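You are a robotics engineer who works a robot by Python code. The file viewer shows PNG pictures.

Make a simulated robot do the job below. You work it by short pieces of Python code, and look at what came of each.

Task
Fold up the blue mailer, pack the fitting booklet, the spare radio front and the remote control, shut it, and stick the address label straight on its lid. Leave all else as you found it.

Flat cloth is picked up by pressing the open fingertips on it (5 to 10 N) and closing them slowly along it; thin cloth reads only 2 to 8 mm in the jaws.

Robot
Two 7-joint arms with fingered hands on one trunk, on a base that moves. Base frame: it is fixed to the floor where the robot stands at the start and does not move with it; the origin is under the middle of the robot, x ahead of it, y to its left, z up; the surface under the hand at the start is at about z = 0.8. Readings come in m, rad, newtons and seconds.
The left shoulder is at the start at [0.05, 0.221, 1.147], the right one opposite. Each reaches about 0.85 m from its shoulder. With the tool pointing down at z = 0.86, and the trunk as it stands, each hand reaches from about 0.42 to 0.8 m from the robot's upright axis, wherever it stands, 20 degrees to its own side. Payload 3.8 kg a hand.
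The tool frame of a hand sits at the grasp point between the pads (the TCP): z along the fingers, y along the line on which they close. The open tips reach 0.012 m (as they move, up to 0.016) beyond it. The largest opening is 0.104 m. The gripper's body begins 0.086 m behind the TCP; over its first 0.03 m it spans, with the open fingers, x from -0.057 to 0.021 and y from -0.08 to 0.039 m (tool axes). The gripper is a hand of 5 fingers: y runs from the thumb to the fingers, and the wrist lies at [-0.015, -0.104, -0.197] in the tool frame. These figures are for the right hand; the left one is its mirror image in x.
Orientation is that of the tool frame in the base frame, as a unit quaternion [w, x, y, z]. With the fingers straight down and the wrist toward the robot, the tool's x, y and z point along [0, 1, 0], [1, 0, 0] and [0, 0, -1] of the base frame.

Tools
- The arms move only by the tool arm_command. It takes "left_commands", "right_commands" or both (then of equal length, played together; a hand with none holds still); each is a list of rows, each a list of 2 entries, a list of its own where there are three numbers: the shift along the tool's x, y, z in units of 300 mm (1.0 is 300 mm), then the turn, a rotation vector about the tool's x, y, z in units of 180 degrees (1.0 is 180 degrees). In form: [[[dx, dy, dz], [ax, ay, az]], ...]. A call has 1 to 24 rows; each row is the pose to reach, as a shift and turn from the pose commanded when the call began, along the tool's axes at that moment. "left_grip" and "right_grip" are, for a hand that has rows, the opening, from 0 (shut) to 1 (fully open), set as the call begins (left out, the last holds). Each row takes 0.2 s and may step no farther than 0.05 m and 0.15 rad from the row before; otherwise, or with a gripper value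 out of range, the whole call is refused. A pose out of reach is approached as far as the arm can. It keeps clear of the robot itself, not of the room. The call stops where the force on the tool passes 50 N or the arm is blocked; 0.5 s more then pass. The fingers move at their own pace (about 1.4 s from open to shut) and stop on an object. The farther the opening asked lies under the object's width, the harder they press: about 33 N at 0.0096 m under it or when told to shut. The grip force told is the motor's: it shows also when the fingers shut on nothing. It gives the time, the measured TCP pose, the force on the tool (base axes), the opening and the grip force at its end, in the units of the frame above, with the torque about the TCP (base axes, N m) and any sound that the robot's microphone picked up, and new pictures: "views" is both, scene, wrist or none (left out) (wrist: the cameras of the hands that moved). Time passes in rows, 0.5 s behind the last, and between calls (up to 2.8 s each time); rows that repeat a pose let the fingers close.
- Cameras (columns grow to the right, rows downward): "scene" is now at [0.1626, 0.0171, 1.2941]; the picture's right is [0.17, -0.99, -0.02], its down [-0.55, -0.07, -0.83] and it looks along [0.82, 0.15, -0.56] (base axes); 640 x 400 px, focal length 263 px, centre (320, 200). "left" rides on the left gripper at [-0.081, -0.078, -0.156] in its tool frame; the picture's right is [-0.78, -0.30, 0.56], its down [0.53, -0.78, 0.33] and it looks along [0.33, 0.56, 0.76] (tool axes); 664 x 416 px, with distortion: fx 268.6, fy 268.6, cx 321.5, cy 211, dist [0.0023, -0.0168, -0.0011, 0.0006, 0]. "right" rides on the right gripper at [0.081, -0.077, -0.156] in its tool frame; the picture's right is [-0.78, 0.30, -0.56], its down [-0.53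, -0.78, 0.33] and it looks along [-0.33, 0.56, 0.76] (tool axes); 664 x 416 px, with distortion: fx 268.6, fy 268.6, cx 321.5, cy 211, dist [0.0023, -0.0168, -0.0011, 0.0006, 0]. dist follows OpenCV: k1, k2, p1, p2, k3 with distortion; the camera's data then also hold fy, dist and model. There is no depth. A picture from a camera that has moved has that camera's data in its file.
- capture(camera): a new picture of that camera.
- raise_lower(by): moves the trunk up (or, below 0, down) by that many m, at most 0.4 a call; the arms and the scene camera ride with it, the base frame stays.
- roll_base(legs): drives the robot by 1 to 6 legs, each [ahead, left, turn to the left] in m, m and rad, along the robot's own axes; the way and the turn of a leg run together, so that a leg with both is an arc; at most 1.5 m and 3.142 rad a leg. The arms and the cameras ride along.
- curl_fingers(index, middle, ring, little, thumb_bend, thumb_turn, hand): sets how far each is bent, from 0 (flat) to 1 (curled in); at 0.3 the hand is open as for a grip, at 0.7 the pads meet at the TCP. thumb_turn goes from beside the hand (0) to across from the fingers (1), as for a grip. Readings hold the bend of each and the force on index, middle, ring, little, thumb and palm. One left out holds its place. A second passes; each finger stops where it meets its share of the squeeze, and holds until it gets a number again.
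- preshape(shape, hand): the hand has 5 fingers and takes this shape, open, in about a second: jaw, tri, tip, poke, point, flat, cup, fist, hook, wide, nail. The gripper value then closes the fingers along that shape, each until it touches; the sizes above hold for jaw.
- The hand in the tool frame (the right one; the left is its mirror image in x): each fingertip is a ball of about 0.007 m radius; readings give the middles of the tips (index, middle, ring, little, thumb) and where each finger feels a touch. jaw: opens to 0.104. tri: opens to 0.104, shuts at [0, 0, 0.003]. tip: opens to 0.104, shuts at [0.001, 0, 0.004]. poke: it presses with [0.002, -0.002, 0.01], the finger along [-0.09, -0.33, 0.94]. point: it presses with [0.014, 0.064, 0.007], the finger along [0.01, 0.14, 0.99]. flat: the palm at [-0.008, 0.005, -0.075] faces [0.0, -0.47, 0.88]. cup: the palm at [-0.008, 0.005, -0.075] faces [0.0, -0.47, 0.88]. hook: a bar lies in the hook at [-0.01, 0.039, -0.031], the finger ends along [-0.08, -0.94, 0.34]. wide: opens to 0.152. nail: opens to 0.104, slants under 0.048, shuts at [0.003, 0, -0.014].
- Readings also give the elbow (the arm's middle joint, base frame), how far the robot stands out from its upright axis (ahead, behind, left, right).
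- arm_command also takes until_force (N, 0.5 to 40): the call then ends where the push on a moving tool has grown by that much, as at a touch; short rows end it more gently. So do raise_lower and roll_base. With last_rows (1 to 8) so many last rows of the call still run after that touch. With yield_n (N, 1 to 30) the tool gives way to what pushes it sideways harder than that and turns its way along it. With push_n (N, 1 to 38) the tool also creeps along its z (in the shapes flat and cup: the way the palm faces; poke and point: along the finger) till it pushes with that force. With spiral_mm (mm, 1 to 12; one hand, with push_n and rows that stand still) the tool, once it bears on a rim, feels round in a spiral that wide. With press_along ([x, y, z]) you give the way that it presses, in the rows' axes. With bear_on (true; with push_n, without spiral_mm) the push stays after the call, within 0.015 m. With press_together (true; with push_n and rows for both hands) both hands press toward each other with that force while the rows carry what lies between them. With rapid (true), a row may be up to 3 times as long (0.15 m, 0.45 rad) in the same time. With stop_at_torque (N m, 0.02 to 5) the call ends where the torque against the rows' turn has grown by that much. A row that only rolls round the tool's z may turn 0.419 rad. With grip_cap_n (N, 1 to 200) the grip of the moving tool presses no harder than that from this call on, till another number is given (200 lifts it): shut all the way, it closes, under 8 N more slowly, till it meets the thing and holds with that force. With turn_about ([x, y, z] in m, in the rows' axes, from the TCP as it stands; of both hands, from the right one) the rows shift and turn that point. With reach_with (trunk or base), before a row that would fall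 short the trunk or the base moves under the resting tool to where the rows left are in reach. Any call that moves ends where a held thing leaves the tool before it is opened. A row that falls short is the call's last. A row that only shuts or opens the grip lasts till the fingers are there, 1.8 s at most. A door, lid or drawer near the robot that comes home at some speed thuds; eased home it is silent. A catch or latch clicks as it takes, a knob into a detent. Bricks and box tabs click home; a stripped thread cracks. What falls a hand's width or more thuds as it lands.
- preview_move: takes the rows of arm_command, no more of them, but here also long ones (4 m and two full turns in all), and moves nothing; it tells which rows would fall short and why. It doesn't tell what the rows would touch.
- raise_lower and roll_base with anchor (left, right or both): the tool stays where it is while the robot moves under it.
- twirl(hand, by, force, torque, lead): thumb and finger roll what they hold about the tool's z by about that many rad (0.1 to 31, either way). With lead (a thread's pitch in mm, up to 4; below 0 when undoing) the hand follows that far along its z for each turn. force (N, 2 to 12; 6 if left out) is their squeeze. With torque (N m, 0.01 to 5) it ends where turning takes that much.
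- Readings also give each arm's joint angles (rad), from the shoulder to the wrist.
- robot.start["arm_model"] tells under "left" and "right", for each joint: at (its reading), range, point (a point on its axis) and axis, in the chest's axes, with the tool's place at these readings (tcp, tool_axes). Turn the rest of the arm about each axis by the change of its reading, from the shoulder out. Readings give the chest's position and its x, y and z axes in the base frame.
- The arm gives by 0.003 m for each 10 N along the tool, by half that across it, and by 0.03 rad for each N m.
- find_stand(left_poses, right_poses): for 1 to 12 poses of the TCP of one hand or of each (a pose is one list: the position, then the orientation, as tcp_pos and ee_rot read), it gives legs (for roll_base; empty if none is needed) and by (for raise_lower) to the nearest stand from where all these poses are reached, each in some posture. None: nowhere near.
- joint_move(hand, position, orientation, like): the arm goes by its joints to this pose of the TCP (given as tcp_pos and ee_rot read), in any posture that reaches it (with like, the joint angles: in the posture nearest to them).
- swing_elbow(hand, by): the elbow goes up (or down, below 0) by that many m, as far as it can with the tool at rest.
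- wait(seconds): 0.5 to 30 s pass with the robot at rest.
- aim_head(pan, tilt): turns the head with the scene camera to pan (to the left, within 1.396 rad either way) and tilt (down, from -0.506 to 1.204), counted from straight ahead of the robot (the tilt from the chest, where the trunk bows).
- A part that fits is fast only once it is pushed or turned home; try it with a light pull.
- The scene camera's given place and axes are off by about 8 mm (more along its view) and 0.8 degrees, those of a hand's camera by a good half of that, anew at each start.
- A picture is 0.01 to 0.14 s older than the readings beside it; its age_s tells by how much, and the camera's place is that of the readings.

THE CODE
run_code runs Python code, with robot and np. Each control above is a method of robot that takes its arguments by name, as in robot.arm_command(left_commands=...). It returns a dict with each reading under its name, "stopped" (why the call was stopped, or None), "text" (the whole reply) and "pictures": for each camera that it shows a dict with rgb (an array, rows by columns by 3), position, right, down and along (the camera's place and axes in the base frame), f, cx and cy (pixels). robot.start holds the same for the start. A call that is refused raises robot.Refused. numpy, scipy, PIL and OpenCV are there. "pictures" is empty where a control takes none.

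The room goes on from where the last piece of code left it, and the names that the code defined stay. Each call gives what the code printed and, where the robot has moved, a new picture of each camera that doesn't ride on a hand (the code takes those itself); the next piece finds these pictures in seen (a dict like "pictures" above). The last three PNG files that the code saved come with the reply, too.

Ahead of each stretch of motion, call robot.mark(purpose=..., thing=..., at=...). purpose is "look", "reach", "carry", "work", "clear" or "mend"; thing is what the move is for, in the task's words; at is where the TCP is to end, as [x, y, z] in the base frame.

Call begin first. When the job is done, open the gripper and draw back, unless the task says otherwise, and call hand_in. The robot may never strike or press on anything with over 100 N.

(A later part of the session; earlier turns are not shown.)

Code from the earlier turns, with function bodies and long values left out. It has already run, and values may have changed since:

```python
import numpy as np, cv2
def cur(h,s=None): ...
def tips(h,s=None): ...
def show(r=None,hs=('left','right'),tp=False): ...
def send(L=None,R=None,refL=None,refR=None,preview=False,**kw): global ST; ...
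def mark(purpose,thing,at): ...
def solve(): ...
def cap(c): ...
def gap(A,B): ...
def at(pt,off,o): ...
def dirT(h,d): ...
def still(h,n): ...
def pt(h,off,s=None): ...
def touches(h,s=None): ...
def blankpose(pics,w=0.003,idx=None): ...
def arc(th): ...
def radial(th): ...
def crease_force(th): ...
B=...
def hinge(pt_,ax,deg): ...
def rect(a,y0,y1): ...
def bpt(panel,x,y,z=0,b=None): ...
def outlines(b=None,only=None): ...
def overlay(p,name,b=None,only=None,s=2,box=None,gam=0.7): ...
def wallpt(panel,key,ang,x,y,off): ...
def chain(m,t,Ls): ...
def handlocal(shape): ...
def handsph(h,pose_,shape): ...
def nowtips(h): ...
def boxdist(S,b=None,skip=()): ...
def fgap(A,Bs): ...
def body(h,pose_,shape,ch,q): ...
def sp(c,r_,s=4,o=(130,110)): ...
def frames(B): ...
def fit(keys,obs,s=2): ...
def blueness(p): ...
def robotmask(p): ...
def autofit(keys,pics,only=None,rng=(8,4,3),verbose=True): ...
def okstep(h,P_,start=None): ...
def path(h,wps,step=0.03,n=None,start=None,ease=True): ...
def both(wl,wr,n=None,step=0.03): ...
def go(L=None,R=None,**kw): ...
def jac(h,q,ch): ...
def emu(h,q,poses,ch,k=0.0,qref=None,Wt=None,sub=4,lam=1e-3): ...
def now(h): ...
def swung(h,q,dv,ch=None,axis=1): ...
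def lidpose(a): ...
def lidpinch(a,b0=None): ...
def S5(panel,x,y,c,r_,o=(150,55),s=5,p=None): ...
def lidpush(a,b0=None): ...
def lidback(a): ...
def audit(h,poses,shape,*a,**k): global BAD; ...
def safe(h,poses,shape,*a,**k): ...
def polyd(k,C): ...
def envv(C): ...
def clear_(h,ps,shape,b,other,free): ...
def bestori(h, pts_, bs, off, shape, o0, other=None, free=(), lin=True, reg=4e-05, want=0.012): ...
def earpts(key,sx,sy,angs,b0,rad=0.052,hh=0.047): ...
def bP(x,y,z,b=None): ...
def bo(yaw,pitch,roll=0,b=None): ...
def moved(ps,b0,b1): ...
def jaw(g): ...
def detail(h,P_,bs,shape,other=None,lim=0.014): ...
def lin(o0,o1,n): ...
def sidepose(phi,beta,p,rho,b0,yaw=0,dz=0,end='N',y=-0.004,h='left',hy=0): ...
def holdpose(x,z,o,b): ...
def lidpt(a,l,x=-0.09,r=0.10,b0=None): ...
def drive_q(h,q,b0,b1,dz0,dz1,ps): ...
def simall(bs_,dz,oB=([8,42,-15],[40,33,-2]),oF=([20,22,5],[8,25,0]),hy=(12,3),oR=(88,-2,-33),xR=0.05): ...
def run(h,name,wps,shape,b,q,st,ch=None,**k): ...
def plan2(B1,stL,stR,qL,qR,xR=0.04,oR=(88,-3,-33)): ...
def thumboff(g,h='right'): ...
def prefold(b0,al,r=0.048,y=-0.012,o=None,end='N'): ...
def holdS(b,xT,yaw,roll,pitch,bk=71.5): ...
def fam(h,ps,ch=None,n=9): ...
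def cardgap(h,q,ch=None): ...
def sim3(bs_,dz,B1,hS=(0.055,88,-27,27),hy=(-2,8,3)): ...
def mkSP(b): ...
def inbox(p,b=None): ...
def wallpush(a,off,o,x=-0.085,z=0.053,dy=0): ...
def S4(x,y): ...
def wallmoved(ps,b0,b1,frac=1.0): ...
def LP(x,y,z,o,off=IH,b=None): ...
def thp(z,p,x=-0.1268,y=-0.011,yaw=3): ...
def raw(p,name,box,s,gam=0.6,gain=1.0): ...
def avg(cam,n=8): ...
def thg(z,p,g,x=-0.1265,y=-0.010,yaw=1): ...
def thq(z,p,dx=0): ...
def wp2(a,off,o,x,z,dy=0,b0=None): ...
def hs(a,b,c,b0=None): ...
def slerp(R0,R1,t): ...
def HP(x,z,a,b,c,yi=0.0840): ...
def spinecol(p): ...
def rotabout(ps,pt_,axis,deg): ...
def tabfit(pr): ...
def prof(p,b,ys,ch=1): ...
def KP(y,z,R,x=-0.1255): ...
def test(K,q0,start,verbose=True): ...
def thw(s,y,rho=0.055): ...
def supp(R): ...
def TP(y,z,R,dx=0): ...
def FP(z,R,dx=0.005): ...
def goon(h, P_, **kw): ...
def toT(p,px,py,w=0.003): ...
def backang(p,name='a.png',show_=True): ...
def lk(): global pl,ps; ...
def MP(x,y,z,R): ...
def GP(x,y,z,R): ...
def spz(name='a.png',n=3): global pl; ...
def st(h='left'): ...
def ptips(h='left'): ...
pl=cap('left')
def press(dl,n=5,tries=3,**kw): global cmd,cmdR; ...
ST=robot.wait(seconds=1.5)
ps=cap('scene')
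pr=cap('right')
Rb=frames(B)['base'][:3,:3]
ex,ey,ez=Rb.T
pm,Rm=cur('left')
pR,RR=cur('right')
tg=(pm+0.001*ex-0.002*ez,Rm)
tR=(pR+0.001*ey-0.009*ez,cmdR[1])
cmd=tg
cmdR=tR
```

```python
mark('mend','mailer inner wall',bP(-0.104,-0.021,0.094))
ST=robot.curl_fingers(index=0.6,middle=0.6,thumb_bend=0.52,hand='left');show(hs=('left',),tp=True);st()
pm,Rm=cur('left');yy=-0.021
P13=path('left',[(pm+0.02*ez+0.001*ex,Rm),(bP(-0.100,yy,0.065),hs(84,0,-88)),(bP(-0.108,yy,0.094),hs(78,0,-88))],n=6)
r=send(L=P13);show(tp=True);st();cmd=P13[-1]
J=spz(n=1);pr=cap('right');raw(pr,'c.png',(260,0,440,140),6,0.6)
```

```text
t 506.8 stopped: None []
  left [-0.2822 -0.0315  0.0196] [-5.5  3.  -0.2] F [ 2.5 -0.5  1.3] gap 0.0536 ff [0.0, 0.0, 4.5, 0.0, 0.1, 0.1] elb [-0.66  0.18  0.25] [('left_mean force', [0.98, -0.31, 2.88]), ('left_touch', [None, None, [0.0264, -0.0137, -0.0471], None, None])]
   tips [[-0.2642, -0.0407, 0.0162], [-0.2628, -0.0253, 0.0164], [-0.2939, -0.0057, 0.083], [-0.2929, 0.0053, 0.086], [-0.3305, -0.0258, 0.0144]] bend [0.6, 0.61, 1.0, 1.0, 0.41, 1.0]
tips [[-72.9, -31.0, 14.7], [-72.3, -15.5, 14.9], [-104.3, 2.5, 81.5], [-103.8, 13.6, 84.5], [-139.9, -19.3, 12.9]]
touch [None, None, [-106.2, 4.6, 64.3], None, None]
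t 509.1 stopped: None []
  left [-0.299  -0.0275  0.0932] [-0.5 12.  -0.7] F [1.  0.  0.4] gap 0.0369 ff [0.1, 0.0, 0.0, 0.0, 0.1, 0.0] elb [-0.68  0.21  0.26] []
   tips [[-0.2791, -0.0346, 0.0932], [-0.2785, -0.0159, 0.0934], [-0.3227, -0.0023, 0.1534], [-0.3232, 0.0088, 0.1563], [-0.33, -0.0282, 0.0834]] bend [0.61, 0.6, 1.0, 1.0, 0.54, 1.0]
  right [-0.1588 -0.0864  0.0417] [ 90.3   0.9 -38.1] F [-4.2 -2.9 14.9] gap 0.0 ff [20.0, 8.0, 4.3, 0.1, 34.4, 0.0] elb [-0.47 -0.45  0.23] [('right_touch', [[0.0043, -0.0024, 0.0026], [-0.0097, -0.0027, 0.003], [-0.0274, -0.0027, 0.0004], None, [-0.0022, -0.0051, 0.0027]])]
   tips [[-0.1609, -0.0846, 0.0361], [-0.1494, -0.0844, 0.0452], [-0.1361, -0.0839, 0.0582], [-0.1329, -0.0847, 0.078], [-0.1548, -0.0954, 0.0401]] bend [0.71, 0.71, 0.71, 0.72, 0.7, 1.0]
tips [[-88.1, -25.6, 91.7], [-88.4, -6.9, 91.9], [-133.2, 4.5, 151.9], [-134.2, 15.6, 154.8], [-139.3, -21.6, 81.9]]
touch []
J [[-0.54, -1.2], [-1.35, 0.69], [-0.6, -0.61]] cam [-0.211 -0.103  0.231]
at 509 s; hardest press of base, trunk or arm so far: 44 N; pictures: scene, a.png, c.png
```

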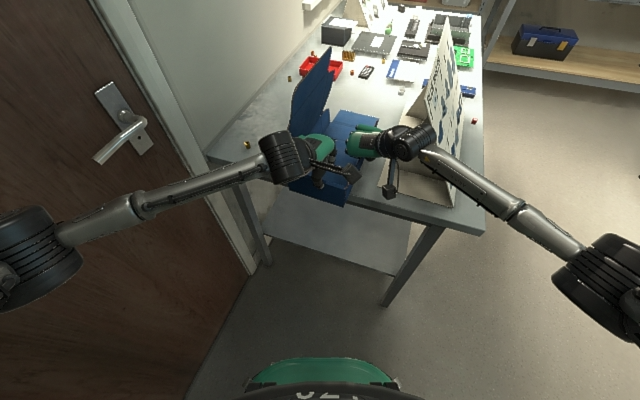

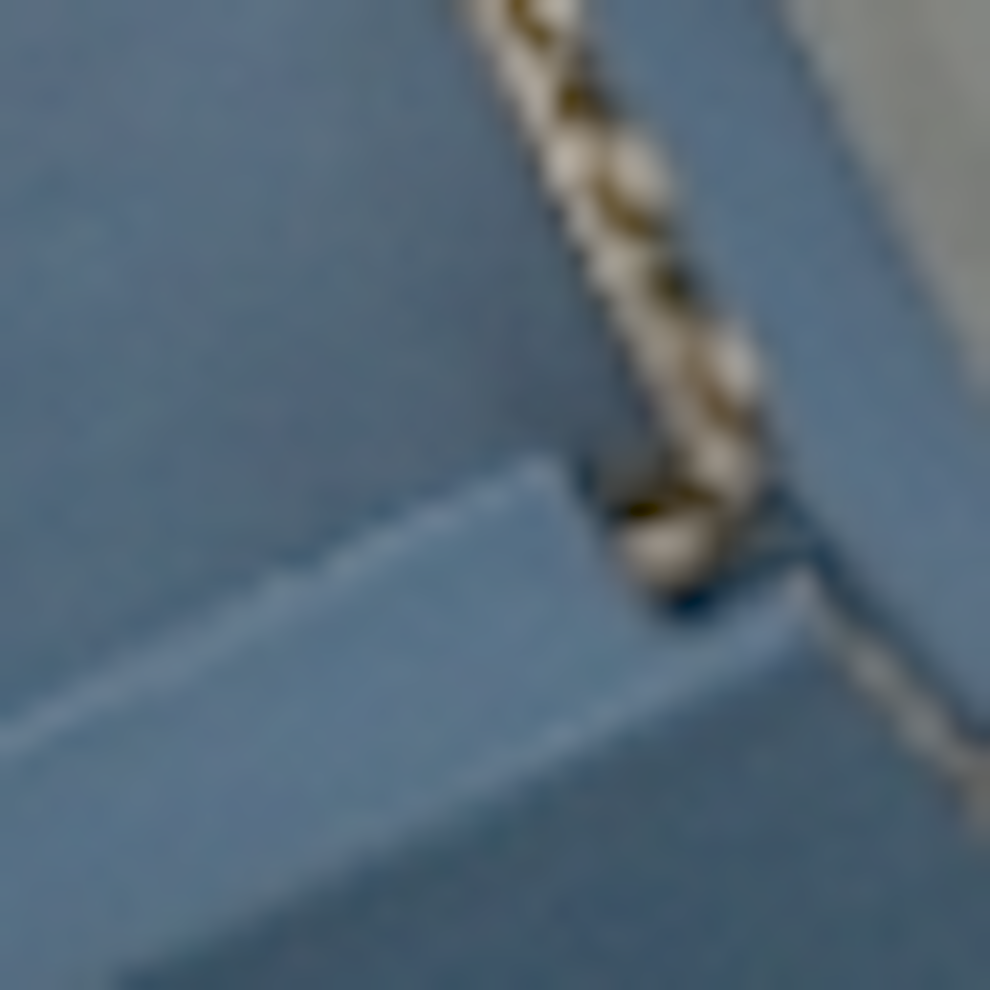

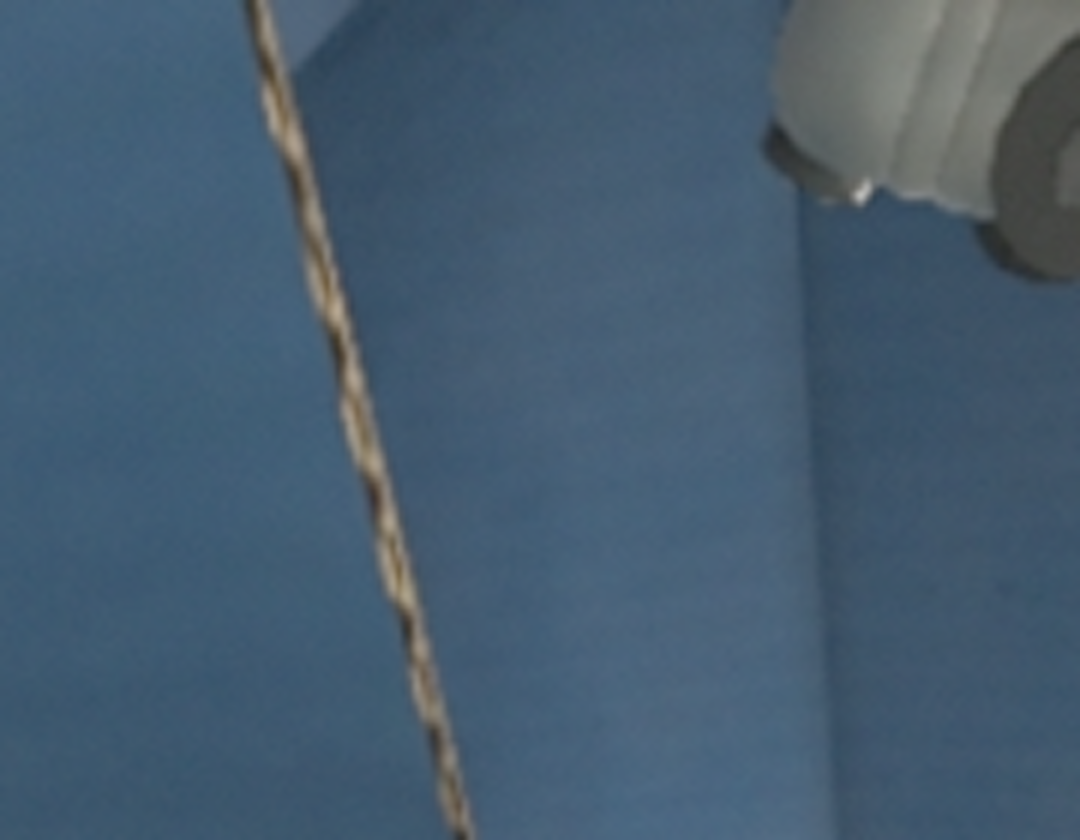

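```python
tR=(cmdR[0]-0.0017*ey,cmdR[1])
r=send(L=[cmd]*5,R=path('right',[tR],n=5,start=cmdR),refL=cmd,refR=cmdR,left_grip=0.26,grip_cap_n=40);cmdR=tR;show(tp=True);st()
assert max(ST['left_bend'][:4])<0.66 and not r['stopped']
TH=jaw(0.26)[4]*[-1,1,1]
K=[(79,-0.136,0.066),(80,-0.131,0.045),(82,-0.1275,0.019)]
P7=path('left',[at(bP(k[1],yy,k[2]),TH,hs(k[0],0,-88)) for k in K],n=7,start=cmd)
_=audit('left',P7,jaw(0.26),other=now('right'),skip=('sN','s1N','s2N','eFN','eBN'),lim=0.03);assert not BAD
mark('work','mailer inner wall',P7[-1][0])
r=send(L=P7,refL=cmd);cmd=P7[-1];show(tp=True);st()
J=spz(n=1)
```

```text
t 510.9 stopped: None []
  left [-0.2989 -0.0273  0.0931] [-0.5 12.  -0.7] F [0.3 0.3 0. ] gap 0.0273 ff [0.1, 0.0, 0.0, 0.1, 0.0, 0.1] elb [-0.68  0.21  0.26] []
   tips [[-0.2778, -0.0331, 0.0935], [-0.2784, -0.0157, 0.0933], [-0.2779, 0.0, 0.0974], [-0.2779, 0.0159, 0.1085], [-0.3195, -0.0269, 0.0861]] bend [0.59, 0.6, 0.6, 0.6, 0.59, 1.0]
  right [-0.1589 -0.087   0.0416] [ 90.3   0.9 -38.1] F [-1.8 -0.1 15.2] gap 0.0 ff [21.1, 8.3, 3.8, 0.0, 33.4, 0.0] elb [-0.47 -0.45  0.23] [('right_touch', [[0.0051, -0.0011, 0.0032], [-0.0103, -0.0021, 0.0026], [-0.0287, -0.0031, -0.0002], None, [-0.0024, -0.0056, 0.003]])]
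   tips [[-0.161, -0.0852, 0.036], [-0.1495, -0.085, 0.0451], [-0.1361, -0.0846, 0.0581], [-0.133, -0.0854, 0.0779], [-0.1549, -0.096, 0.04]] bend [0.71, 0.71, 0.71, 0.72, 0.7, 1.0]
tips [[-86.9, -24.1, 92.0], [-88.3, -6.7, 91.8], [-88.6, 9.0, 95.9], [-89.4, 24.8, 107.0], [-128.9, -19.8, 84.6]]
touch []
left err 0.000 {'lid': (0.021, 'mcp', 0), 'tuck': (0.029, 'mcp', 0), 'wN': (0.013, 'palm', 0), 'table': (0.02, 'f1tip', 6), 'other': (0.03, 'f0', 'mcp', 4), 'base': (0.012, 'thumbtip', 6)} min|j6| 0.98 limit j4 0.68 q [ 0.95  0.5  -1.32  1.67  0.34 -0.98  0.96]
t 512.8 stopped: None []
  left [-0.2979 -0.0281  0.0259] [-0.6  8.3 -0.9] F [0.6 0.7 1.9] gap 0.0257 ff [0.0, 0.4, 0.0, 0.0, 0.3, 0.0] elb [-0.68  0.2   0.24] [('left_touch', [None, [0.0107, 0.0138, 0.0061], None, None, [0.0001, -0.0148, 0.0043]])]
   tips [[-0.2768, -0.034, 0.0249], [-0.2761, -0.0172, 0.025], [-0.2765, -0.0008, 0.0287], [-0.2758, 0.0151, 0.0397], [-0.3189, -0.0276, 0.0202]] bend [0.59, 0.59, 0.6, 0.6, 0.6, 1.0]
  right [-0.1569 -0.0856  0.0412] [ 90.1   1.1 -38.2] F [-2.6 -1.2 14.2] gap 0.0 ff [21.2, 8.3, 3.6, 0.0, 33.3, 0.0] elb [-0.47 -0.45  0.23] [('right_touch', [[0.0048, -0.0004, 0.0025], [-0.0107, -0.0011, 0.0031], [-0.0282, -0.0034, 0.0007], None, [-0.0014, -0.005, 0.0031]])]
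   tips [[-0.1591, -0.0838, 0.0356], [-0.1475, -0.0836, 0.0447], [-0.1335, -0.0852, 0.0583], [-0.1311, -0.0841, 0.0775], [-0.1529, -0.0946, 0.0395]] bend [0.71, 0.71, 0.71, 0.72, 0.7, 1.0]
tips [[-85.8, -24.9, 23.4], [-86.0, -8.1, 23.5], [-87.2, 8.3, 27.2], [-87.2, 24.2, 38.2], [-128.2, -20.5, 18.7]]
touch [None, [-93.1, -8.9, 20.2], None, None, [-121.2, -20.6, 18.0]]
J [[-0.55, -1.46], [-1.7, 1.04], [-1.0, -0.95]] cam [-0.199 -0.102  0.171]
at 513 s; hardest press of base, trunk or arm so far: 44 N; pictures: scene, a.png
```

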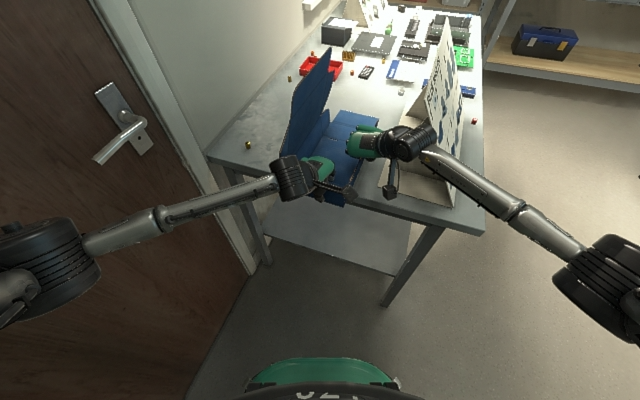

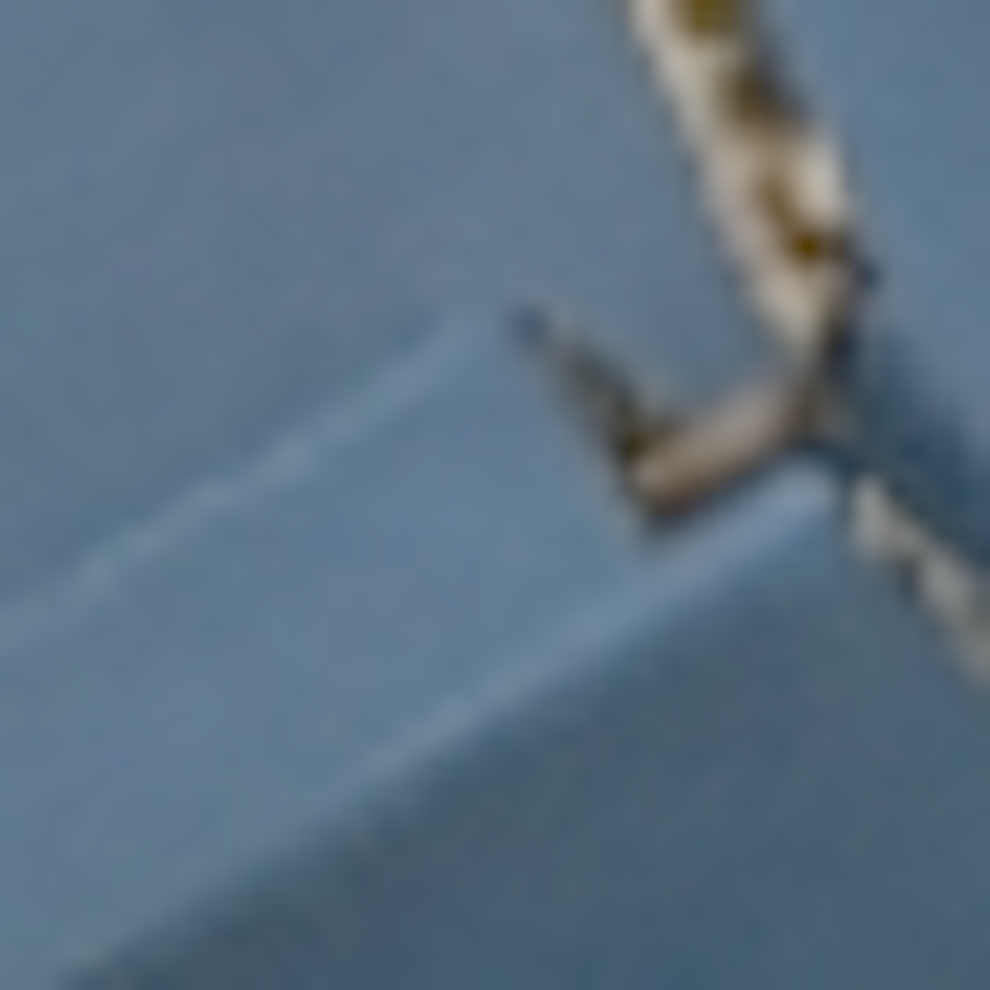

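```python
tg=MP(-0.1155,yy,0.021,hs(83,0,-88))
r=send(L=[tg]*6,refL=cmd,left_grip=0,grip_cap_n=40);cmd=tg;show(tp=True);st();print(ST['left_gripper_force']);print([l for l in ST['text'].split('\n') if not l.startswith(('left_','right_'))])
J=spz(n=1);ps=cap('scene')
autofit(['back'],[ps],only=['lid','tuck','wF'],rng=(5,3,2))
```

```text
t 514.5 stopped: None []
  left [-0.3081 -0.0286  0.0236] [-0.8  6.8 -0.5] F [ 0.1 -2.9 -0.1] gap 0.0099 ff [15.6, 8.6, 1.7, 1.6, 26.8, 0.0] elb [-0.68  0.2   0.24] [('left_mean force', [0.33, -1.05, -0.25]), ('left_touch', [[-0.0012, 0.0059, 0.002], [0.0121, 0.0045, 0.0028], [0.0273, 0.0058, -0.0008], [0.0432, 0.0082, -0.0128], [-0.0004, -0.0038, 0.0004]])]
   tips [[-0.2984, -0.0293, 0.0228], [-0.2985, -0.0175, 0.0222], [-0.2961, -0.0014, 0.026], [-0.2958, 0.0141, 0.0376], [-0.317, -0.029, 0.0209]] bend [0.7, 0.68, 0.68, 0.68, 0.65, 1.0]
  right [-0.1569 -0.0857  0.0412] [ 90.1   1.1 -38.2] F [-2.2  0.1 14.6] gap 0.0 ff [21.3, 8.3, 3.7, 0.1, 33.1, 0.1] elb [-0.47 -0.45  0.23] [('right_mean force', [-2.55, 0.44, 14.75]), ('right_touch', [[0.0049, -0.0002, 0.0031], [-0.0105, -0.0023, 0.0033], [-0.0272, -0.003, 0.0008], None, [-0.0022, -0.0054, 0.003]])]
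   tips [[-0.159, -0.0838, 0.0356], [-0.1475, -0.0837, 0.0447], [-0.1334, -0.0853, 0.0583], [-0.131, -0.0842, 0.0775], [-0.1529, -0.0947, 0.0395]] bend [0.71, 0.71, 0.71, 0.72, 0.7, 1.0]
tips [[-107.7, -21.2, 21.3], [-108.3, -9.4, 20.7], [-106.7, 6.8, 24.5], [-107.1, 22.3, 36.1], [-126.3, -21.9, 19.4]]
touch [[-111.2, -22.0, 20.8], [-113.0, -8.8, 19.7], [-112.6, 6.4, 23.3], [-112.2, 22.5, 35.4], [-121.1, -21.6, 21.3]]
32.9
['t: 514.5', "left joints allow a turn about the tool's z of: [2.269, -2.443]", 'trunk travel left (down, up): [-0.286, 0.171]', 'robot x, y, heading: [-0.0917, 0.2369, -0.193]', 'stands out: [0.673, 0.352, 0.41, 0.428]', 'chest position: [-0.0995, 0.2362, 1.2135]', 'chest axes: [[0.9781, -0.1938, -0.076], [0.1943, 0.9809, -0.0001], [0.0746, -0.0147, 0.9971]]', 'head pan, tilt: [0.0, 0.85]', 'hardest press of base, trunk or arm so far: 44 N', 'stops so far: 1']
J [[-0.51, -1.37], [-1.6, 1.04], [-1.02, -0.93]] cam [-0.206 -0.104  0.17 ]
{'back': 84.3} n [53] med 0.53
at 514 s; hardest press of base, trunk or arm so far: 44 N; pictures: scene, a.png
```

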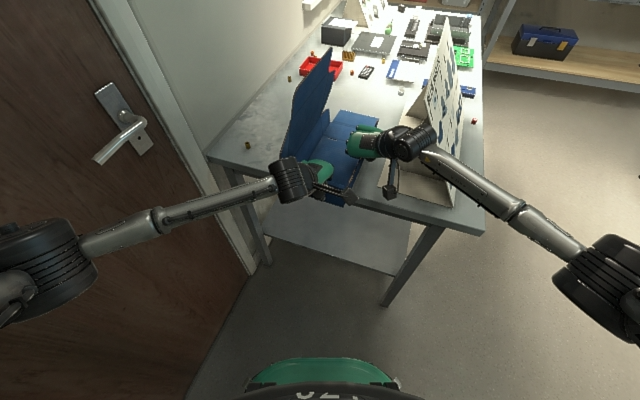

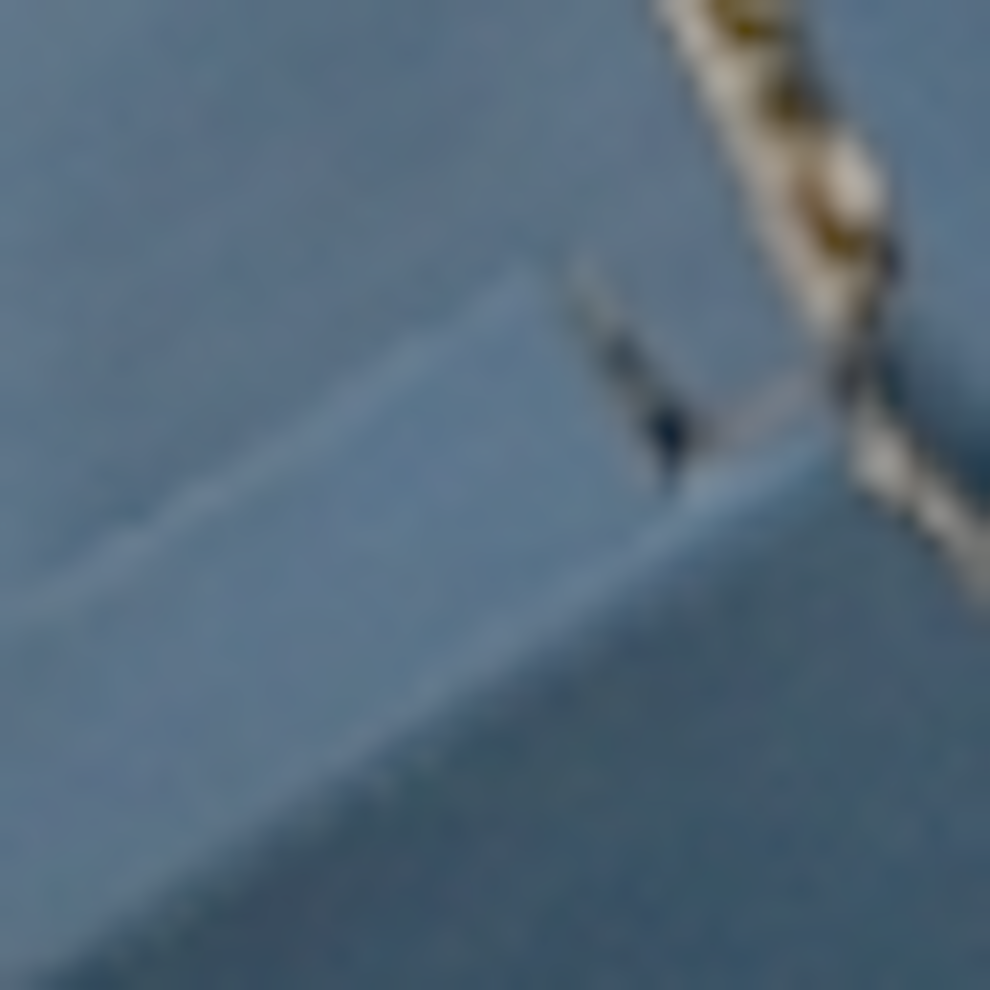

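```python
P14=[MP(-0.1160,yy,0.021-0.011*min(1,i/4),hs(83+17*i/7,0,-88)) for i in range(1,8)]
_=audit('left',[(p+0.009*ez,R) for p,R in P14],jaw(0.08),other=now('right'),skip=('sN','s1N','s2N','eFN','eBN'),lim=0.02);assert not BAD
mark('work','mailer inner wall',P14[-1][0])
r=send(L=P14,refL=cmd);cmd=P14[-1];show(tp=True);st();print(ST['left_gripper_force']);print([l for l in ST['text'].split('\n') if not l.startswith(('left','right','trunk','robot','stands','chest','head'))])
J=spz(n=1);ps=cap('scene')
autofit(['back'],[ps],only=['lid','tuck','wF'],rng=(5,3,2));raw(ps,'b.png',(270,120,380,210),9,0.6)
```

```text
left err 0.000 {'base': (0.008, 'f1tip', 4), 'wN': (0.017, 'cuff', 4), 'other': (0.023, 'mcp', 'mcp', 6)} min|j6| 1.04 limit j2 0.78 q [ 1.06  0.38 -1.31  1.48  0.72 -1.18  0.75]
t 516.2 stopped: None []
  left [-0.305  -0.0287  0.0213] [-0.7 -9.   0.1] F [ 0.1  0.4 13.9] gap 0.0092 ff [17.6, 11.6, 1.0, 0.0, 28.9, 0.0] elb [-0.64  0.17  0.26] [('left_touch', [[-0.0021, 0.0032, 0.0012], [0.0127, 0.004, 0.0044], [0.0263, 0.0034, -0.0011], None, [0.0001, -0.0066, -0.0003]])]
   tips [[-0.2985, -0.031, 0.0193], [-0.2977, -0.0166, 0.0179], [-0.2954, -0.0021, 0.0207], [-0.2931, 0.014, 0.0327], [-0.3166, -0.0276, 0.0216]] bend [0.71, 0.7, 0.7, 0.7, 0.65, 1.0]
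  right [-0.157  -0.0858  0.0412] [ 90.1   1.1 -38.2] F [-1.4 -0.  12.9] gap 0.0 ff [21.4, 8.5, 3.7, 0.1, 32.7, 0.1] elb [-0.47 -0.45  0.23] [('right_touch', [[0.0051, -0.0017, 0.0027], [-0.0101, -0.0016, 0.002], [-0.0278, -0.0033, 0.0014], None, [-0.003, -0.004, 0.0031]])]
   tips [[-0.1591, -0.0839, 0.0356], [-0.1475, -0.0838, 0.0447], [-0.1345, -0.0838, 0.0583], [-0.1311, -0.0842, 0.0775], [-0.153, -0.0948, 0.0395]] bend [0.71, 0.71, 0.71, 0.72, 0.7, 1.0]
tips [[-107.6, -23.0, 17.8], [-107.6, -8.6, 16.4], [-106.0, 6.1, 19.2], [-104.4, 22.2, 31.2], [-125.9, -20.4, 20.1]]
touch [[-111.3, -22.9, 18.1], [-111.5, -8.1, 14.8], [-111.7, 5.5, 20.4], None, [-120.8, -21.1, 21.1]]
32.8
['t: 516.2', 'hardest press of base, trunk or arm so far: 44 N', 'stops so far: 1']
J [[-0.86, -1.78], [-1.75, 1.05], [-0.85, -0.38]] cam [-0.158 -0.105  0.188]
{'back': 84.3} n [44] med 0.47
at 516 s; hardest press of base, trunk or arm so far: 44 N; pictures: scene, a.png, b.png
```

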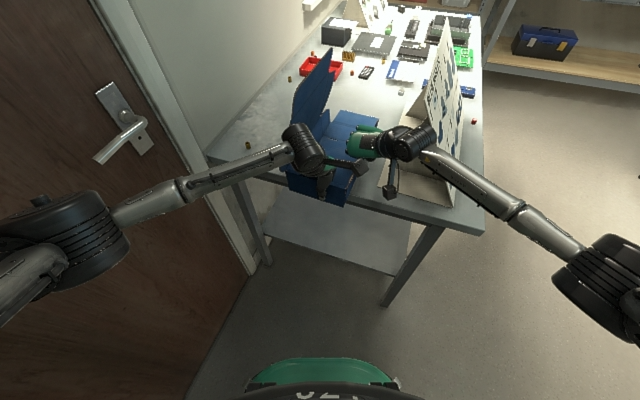

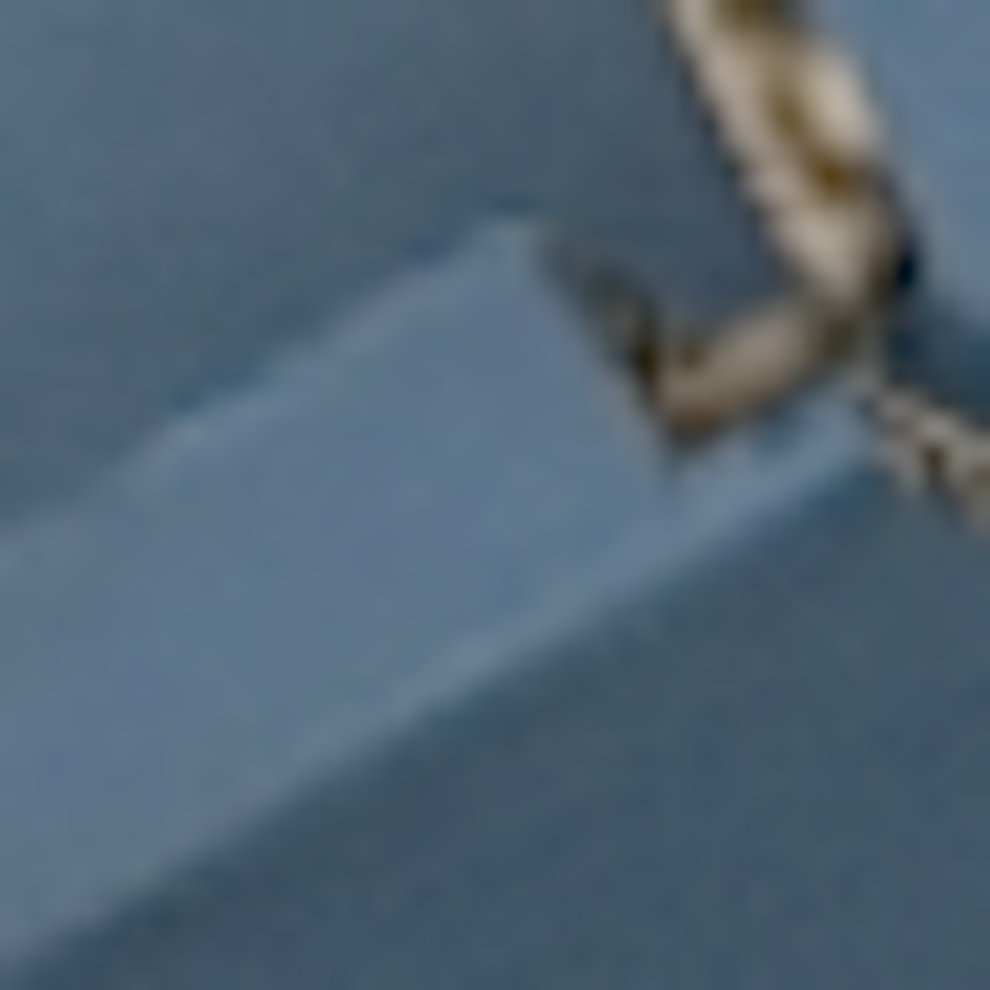

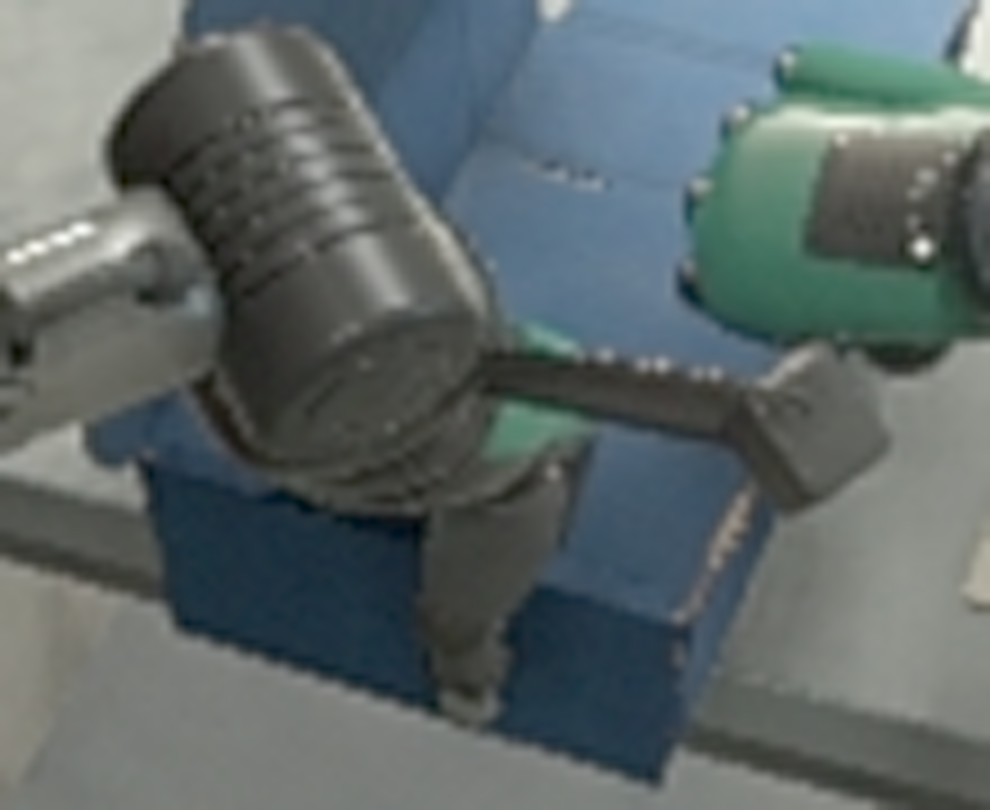

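```python
def snd(): print([l for l in ST['text'].split('\n') if not l.startswith(('left','right','trunk','robot','stands','chest','head'))])
r=send(L=[cmd]*5,refL=cmd,left_grip=0,grip_cap_n=6);show(hs=('left',),tp=True);st();print(ST['left_gripper_force']);snd()
pm,Rm=cur('left');tg=(pm+0.002*ez,Rm)
r=send(L=[tg]*4,refL=cmd,left_grip=0.17,grip_cap_n=40);cmd=tg;show(tp=True);st();snd()
J=spz(n=1)
```

```text
t 517.7 stopped: None []
  left [-0.305  -0.0283  0.0175] [-0.4 -9.6  0.2] F [ 1.5 -0.5  5.4] gap 0.0126 ff [1.6, 3.1, 0.0, 0.0, 2.9, 0.0] elb [-0.65  0.17  0.26] [('left_mean force', [0.87, -0.66, 10.59]), ('left_touch', [[-0.0055, 0.0038, 0.0036], [0.0113, 0.0046, 0.0036], None, None, [0.0001, -0.0063, 0.0017]])]
   tips [[-0.296, -0.0341, 0.013], [-0.2958, -0.0177, 0.0116], [-0.2921, -0.0011, 0.0163], [-0.2919, 0.0141, 0.0274], [-0.3172, -0.0283, 0.0173]] bend [0.7, 0.68, 0.67, 0.69, 0.65, 1.0]
tips [[-105.0, -25.9, 11.5], [-105.6, -9.5, 10.1], [-102.7, 7.2, 14.8], [-103.2, 22.4, 25.9], [-126.5, -21.2, 15.8]]
touch [[-110.9, -25.9, 11.8], [-110.8, -9.1, 11.7], None, None, [-120.8, -20.7, 15.4]]
5.8
['t: 517.7', 'hardest press of base, trunk or arm so far: 44 N', 'stops so far: 1']
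t 518.8 stopped: None []
  left [-0.3043 -0.0269  0.016 ] [-0.4 -9.5 -0.3] F [ 0.4 -0.1 -0.1] gap 0.0155 ff [0.1, 0.4, 0.0, 0.1, 0.2, 0.1] elb [-0.65  0.17  0.26] [('left_mean force', [0.48, -0.51, 0.23]), ('left_touch', [None, [0.0121, 0.0057, 0.005], None, None, None])]
   tips [[-0.2929, -0.034, 0.0105], [-0.2918, -0.0162, 0.0097], [-0.2899, -0.0005, 0.0138], [-0.2882, 0.0162, 0.0253], [-0.3183, -0.0272, 0.0165]] bend [0.67, 0.66, 0.65, 0.67, 0.64, 1.0]
  right [-0.1568 -0.0857  0.0412] [ 90.1   1.1 -38.2] F [-2.4 -0.5 14.3] gap 0.0 ff [21.2, 8.2, 3.4, 0.0, 33.4, 0.0] elb [-0.47 -0.45  0.23] [('right_mean force', [-2.25, 0.34, 14.19]), ('right_touch', [[0.0054, -0.0006, 0.0027], [-0.01, -0.0022, 0.0033], [-0.0282, -0.0027, 0.0012], None, [-0.0018, -0.0048, 0.0027]])]
   tips [[-0.1589, -0.0838, 0.0356], [-0.1474, -0.0837, 0.0447], [-0.1334, -0.085, 0.0579], [-0.1309, -0.0841, 0.0775], [-0.1528, -0.0947, 0.0395]] bend [0.71, 0.71, 0.71, 0.72, 0.7, 1.0]
tips [[-101.9, -25.6, 9.0], [-101.7, -7.8, 8.2], [-100.5, 8.0, 12.3], [-99.6, 24.7, 23.8], [-127.6, -20.1, 15.0]]
touch [None, [-109.4, -6.9, 8.6], None, None, None]
['t: 518.8', 'hardest press of base, trunk or arm so far: 44 N', 'stops so far: 1']
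J [[-0.87, -1.82], [-1.79, 1.09], [-0.88, -0.43]] cam [-0.159 -0.104  0.184]
at 519 s; hardest press of base, trunk or arm so far: 44 N; pictures: scene, a.png
```

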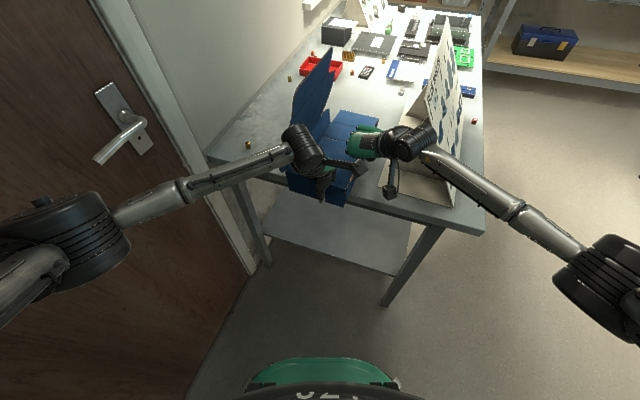

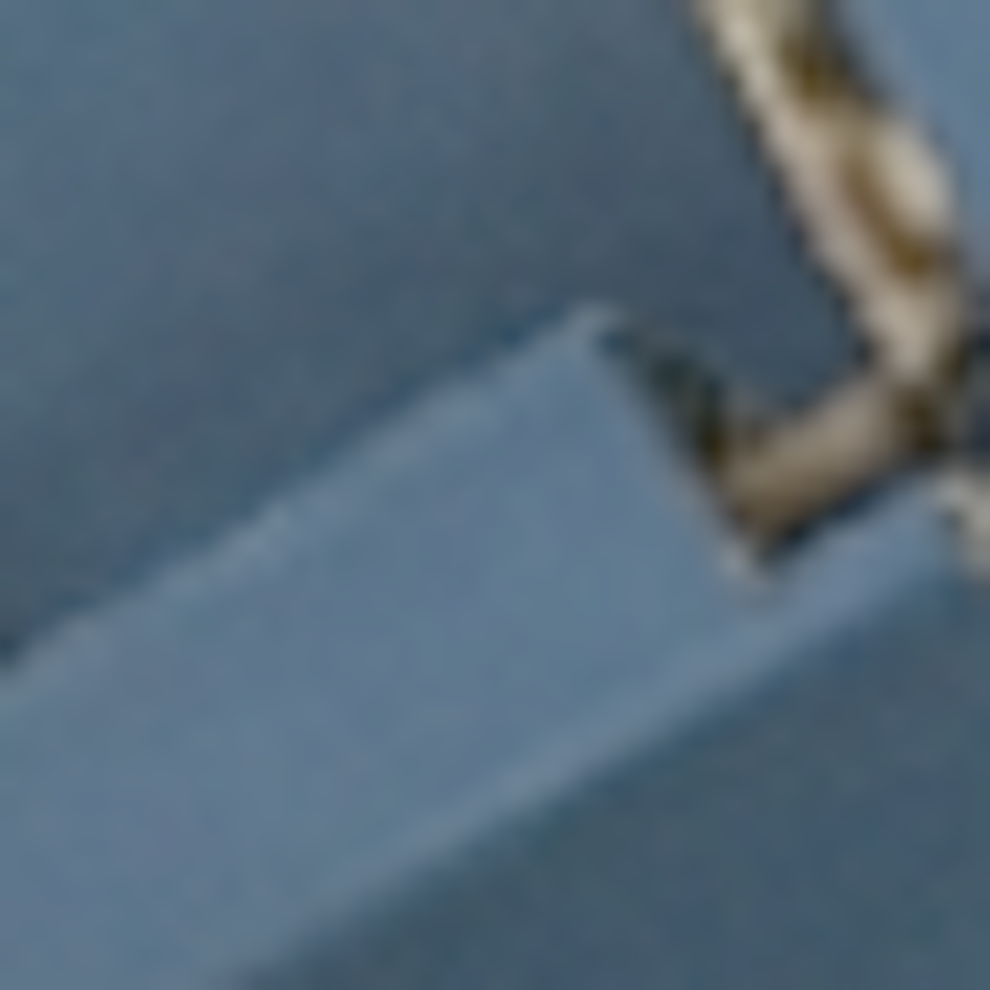

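```python
tg=(cmd[0]+0.006*ez+0.002*ex,hs(95,0,-88))
r=send(L=path('left',[tg],n=3,start=cmd),refL=cmd,left_grip=0.3);cmd=tg;show(tp=True);st();snd()
pl=avg('left',2);raw(pl,'a.png',(270,170,440,300),7,0.5);pr=cap('right');raw(pr,'c.png',(260,0,440,140),6,0.6)
```

```text
t 519.7 stopped: None []
  left [-0.3038 -0.0286  0.0239] [-0.4 -5.  -0.2] F [-0.2  0.3  0.3] gap 0.0304 ff [0.0, 0.0, 0.1, 0.0, 0.1, 0.0] elb [-0.65  0.18  0.25] []
   tips [[-0.2827, -0.0344, 0.0181], [-0.2817, -0.018, 0.018], [-0.2806, -0.0017, 0.0221], [-0.2773, 0.0145, 0.0333], [-0.3269, -0.028, 0.0232]] bend [0.58, 0.57, 0.58, 0.58, 0.58, 1.0]
  right [-0.1568 -0.0857  0.0412] [ 90.1   1.1 -38.2] F [-1.3 -0.1 14.5] gap 0.0 ff [21.2, 8.2, 3.4, 0.1, 33.3, 0.1] elb [-0.47 -0.45  0.23] [('right_touch', [[0.0054, -0.001, 0.0027], [-0.0102, -0.0019, 0.0027], [-0.0282, -0.0033, 0.0009], None, [-0.0022, -0.0048, 0.0029]])]
   tips [[-0.1589, -0.0838, 0.0356], [-0.1474, -0.0837, 0.0447], [-0.1334, -0.085, 0.0579], [-0.1309, -0.0841, 0.0775], [-0.1528, -0.0947, 0.0395]] bend [0.71, 0.71, 0.71, 0.72, 0.7, 1.0]
tips [[-91.8, -25.6, 16.6], [-91.5, -9.2, 16.5], [-91.2, 7.2, 20.6], [-88.7, 23.5, 31.8], [-136.2, -21.4, 21.7]]
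touch []
['t: 519.7', 'hardest press of base, trunk or arm so far: 44 N', 'stops so far: 1']
at 520 s; hardest press of base, trunk or arm so far: 44 N; pictures: scene, a.png, c.png
```

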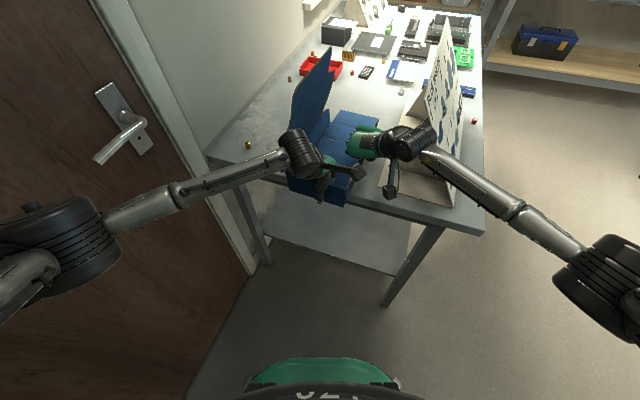

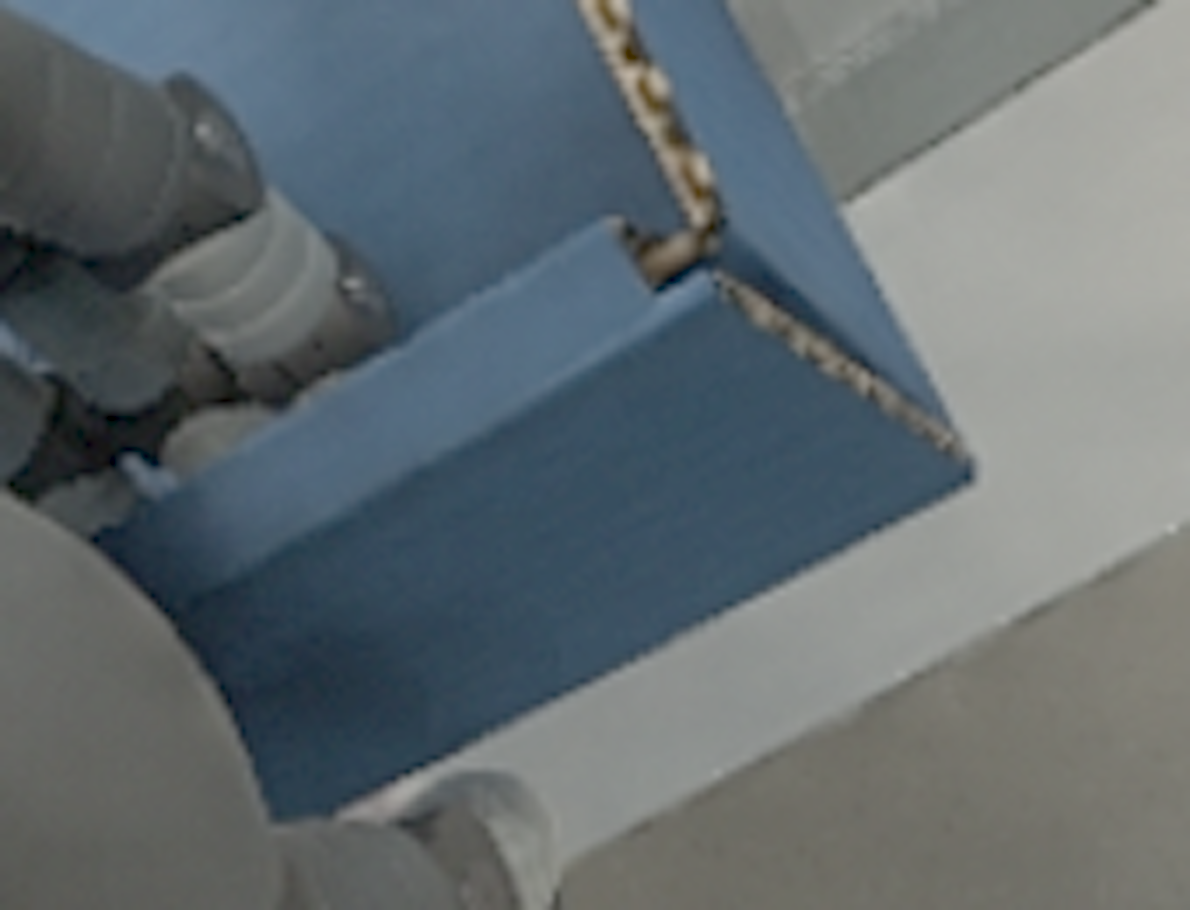

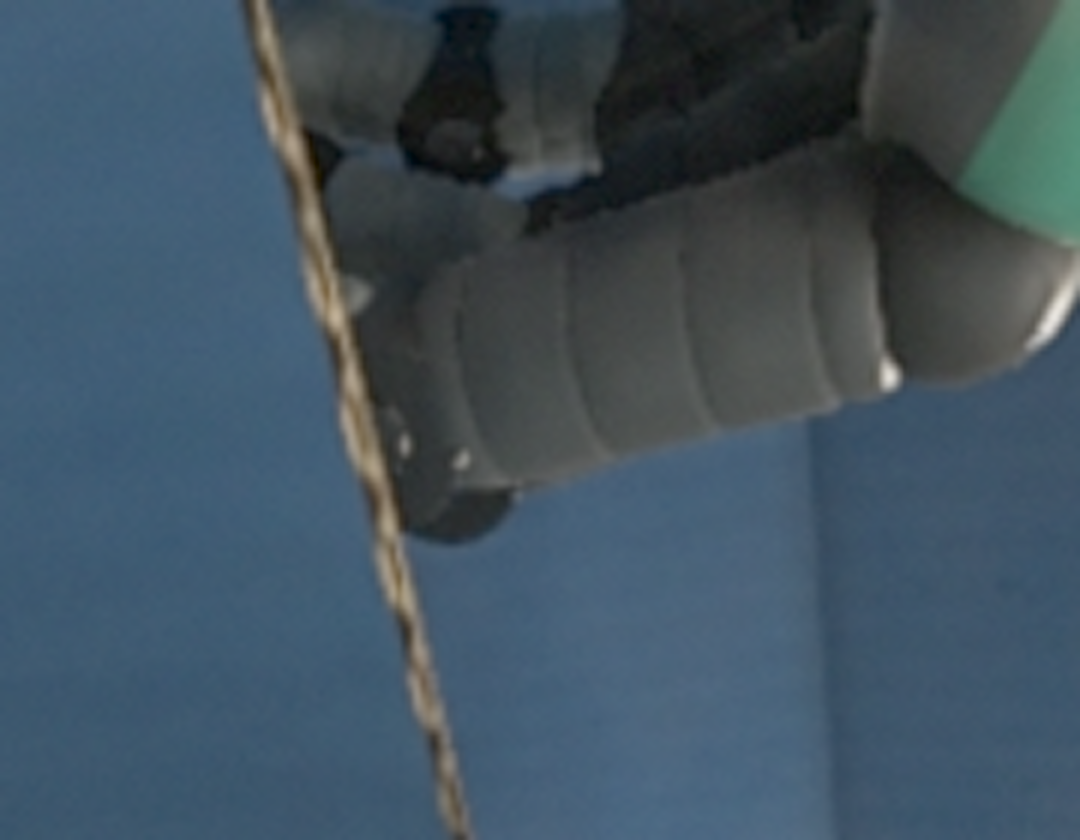

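```python
tg=(cmd[0]-0.0085*ex-0.003*ez,cmd[1])
r=send(L=path('left',[tg],n=2,start=cmd),refL=cmd);cmd=tg;show(hs=('left',),tp=True);st();snd()
```

```text
t 520.5 stopped: None []
  left [-0.3101 -0.028   0.0217] [-0.4 -5.  -0.2] F [ 1.2 -0.  -0.3] gap 0.0323 ff [0.4, 0.4, 0.1, 0.0, 0.0, 0.0] elb [-0.66  0.18  0.25] [('left_touch', [[-0.0038, 0.0159, 0.0054], [0.0105, 0.017, 0.0056], None, None, None])]
   tips [[-0.2876, -0.0339, 0.016], [-0.288, -0.0174, 0.0158], [-0.287, -0.001, 0.0199], [-0.2836, 0.0152, 0.0311], [-0.3332, -0.0274, 0.021]] bend [0.58, 0.58, 0.58, 0.58, 0.57, 1.0]
tips [[-96.7, -25.3, 14.5], [-97.9, -8.8, 14.3], [-97.6, 7.5, 18.4], [-95.0, 23.9, 29.6], [-142.5, -21.0, 19.5]]
touch [[-103.9, -23.7, 13.5], [-103.4, -9.4, 13.1], None, None, None]
['t: 520.5', 'hardest press of base, trunk or arm so far: 44 N', 'stops so far: 1']
at 520 s; hardest press of base, trunk or arm so far: 44 N; pictures: scene
```

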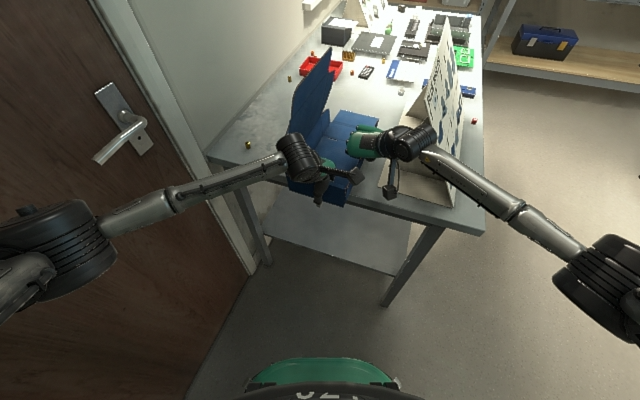

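```python
yy=-0.034;RP=hs(97,-4,-88)
Pa=path('left',[MP(-0.114,-0.026,0.04,hs(96,-2,-88)),MP(-0.1155,yy,0.0655,RP)],n=5,start=cmd)
_=audit('left',Pa,jaw(0.3),other=now('right'),skip=('sN','s1N','s2N','eFN','eBN'),lim=0.03)
sh=np.array([[0.005,0.0095,0.004],[-0.011,0.0095,0.004],[-0.027,0.0095,0],[-0.042,0.0005,-0.019],[0,-0.0095,0.003]])
p,R=Pa[-1];print([(inbox(p+R@(t*[-1,1,1]))*1000).round(1).tolist() for t in sh])
p,R=cur('right');print(np.array([(t-p)@R for t in tips('right')]).round(4))
```

```text
left err 0.000 {'base': (0.013, 'f0tip', 0), 'front': (0.025, 'f0', 4), 'wN': (0.018, 'cuff', 0), 'table': (0.024, 'f1tip', 0), 'other': (0.023, 'f0', 'palm', 3)} min|j6| 1.14 limit j6 0.78 q [ 1.1   0.4  -1.28  1.58  0.73 -1.22  0.72]
[[-106.4, -39.3, 63.3], [-105.8, -23.3, 63.4], [-104.8, -7.4, 67.4], [-110.9, 7.8, 87.5], [-124.9, -33.7, 66.7]]
[[ 0.0051  0.0018  0.0031]
 [-0.0096  0.0019  0.0031]
 [-0.0287  0.0006  0.0013]
 [-0.0428  0.0017 -0.0125]
 [-0.0021 -0.0091  0.0036]]
at 520 s; hardest press of base, trunk or arm so far: 44 N; pictures: none, as the robot has not moved
```

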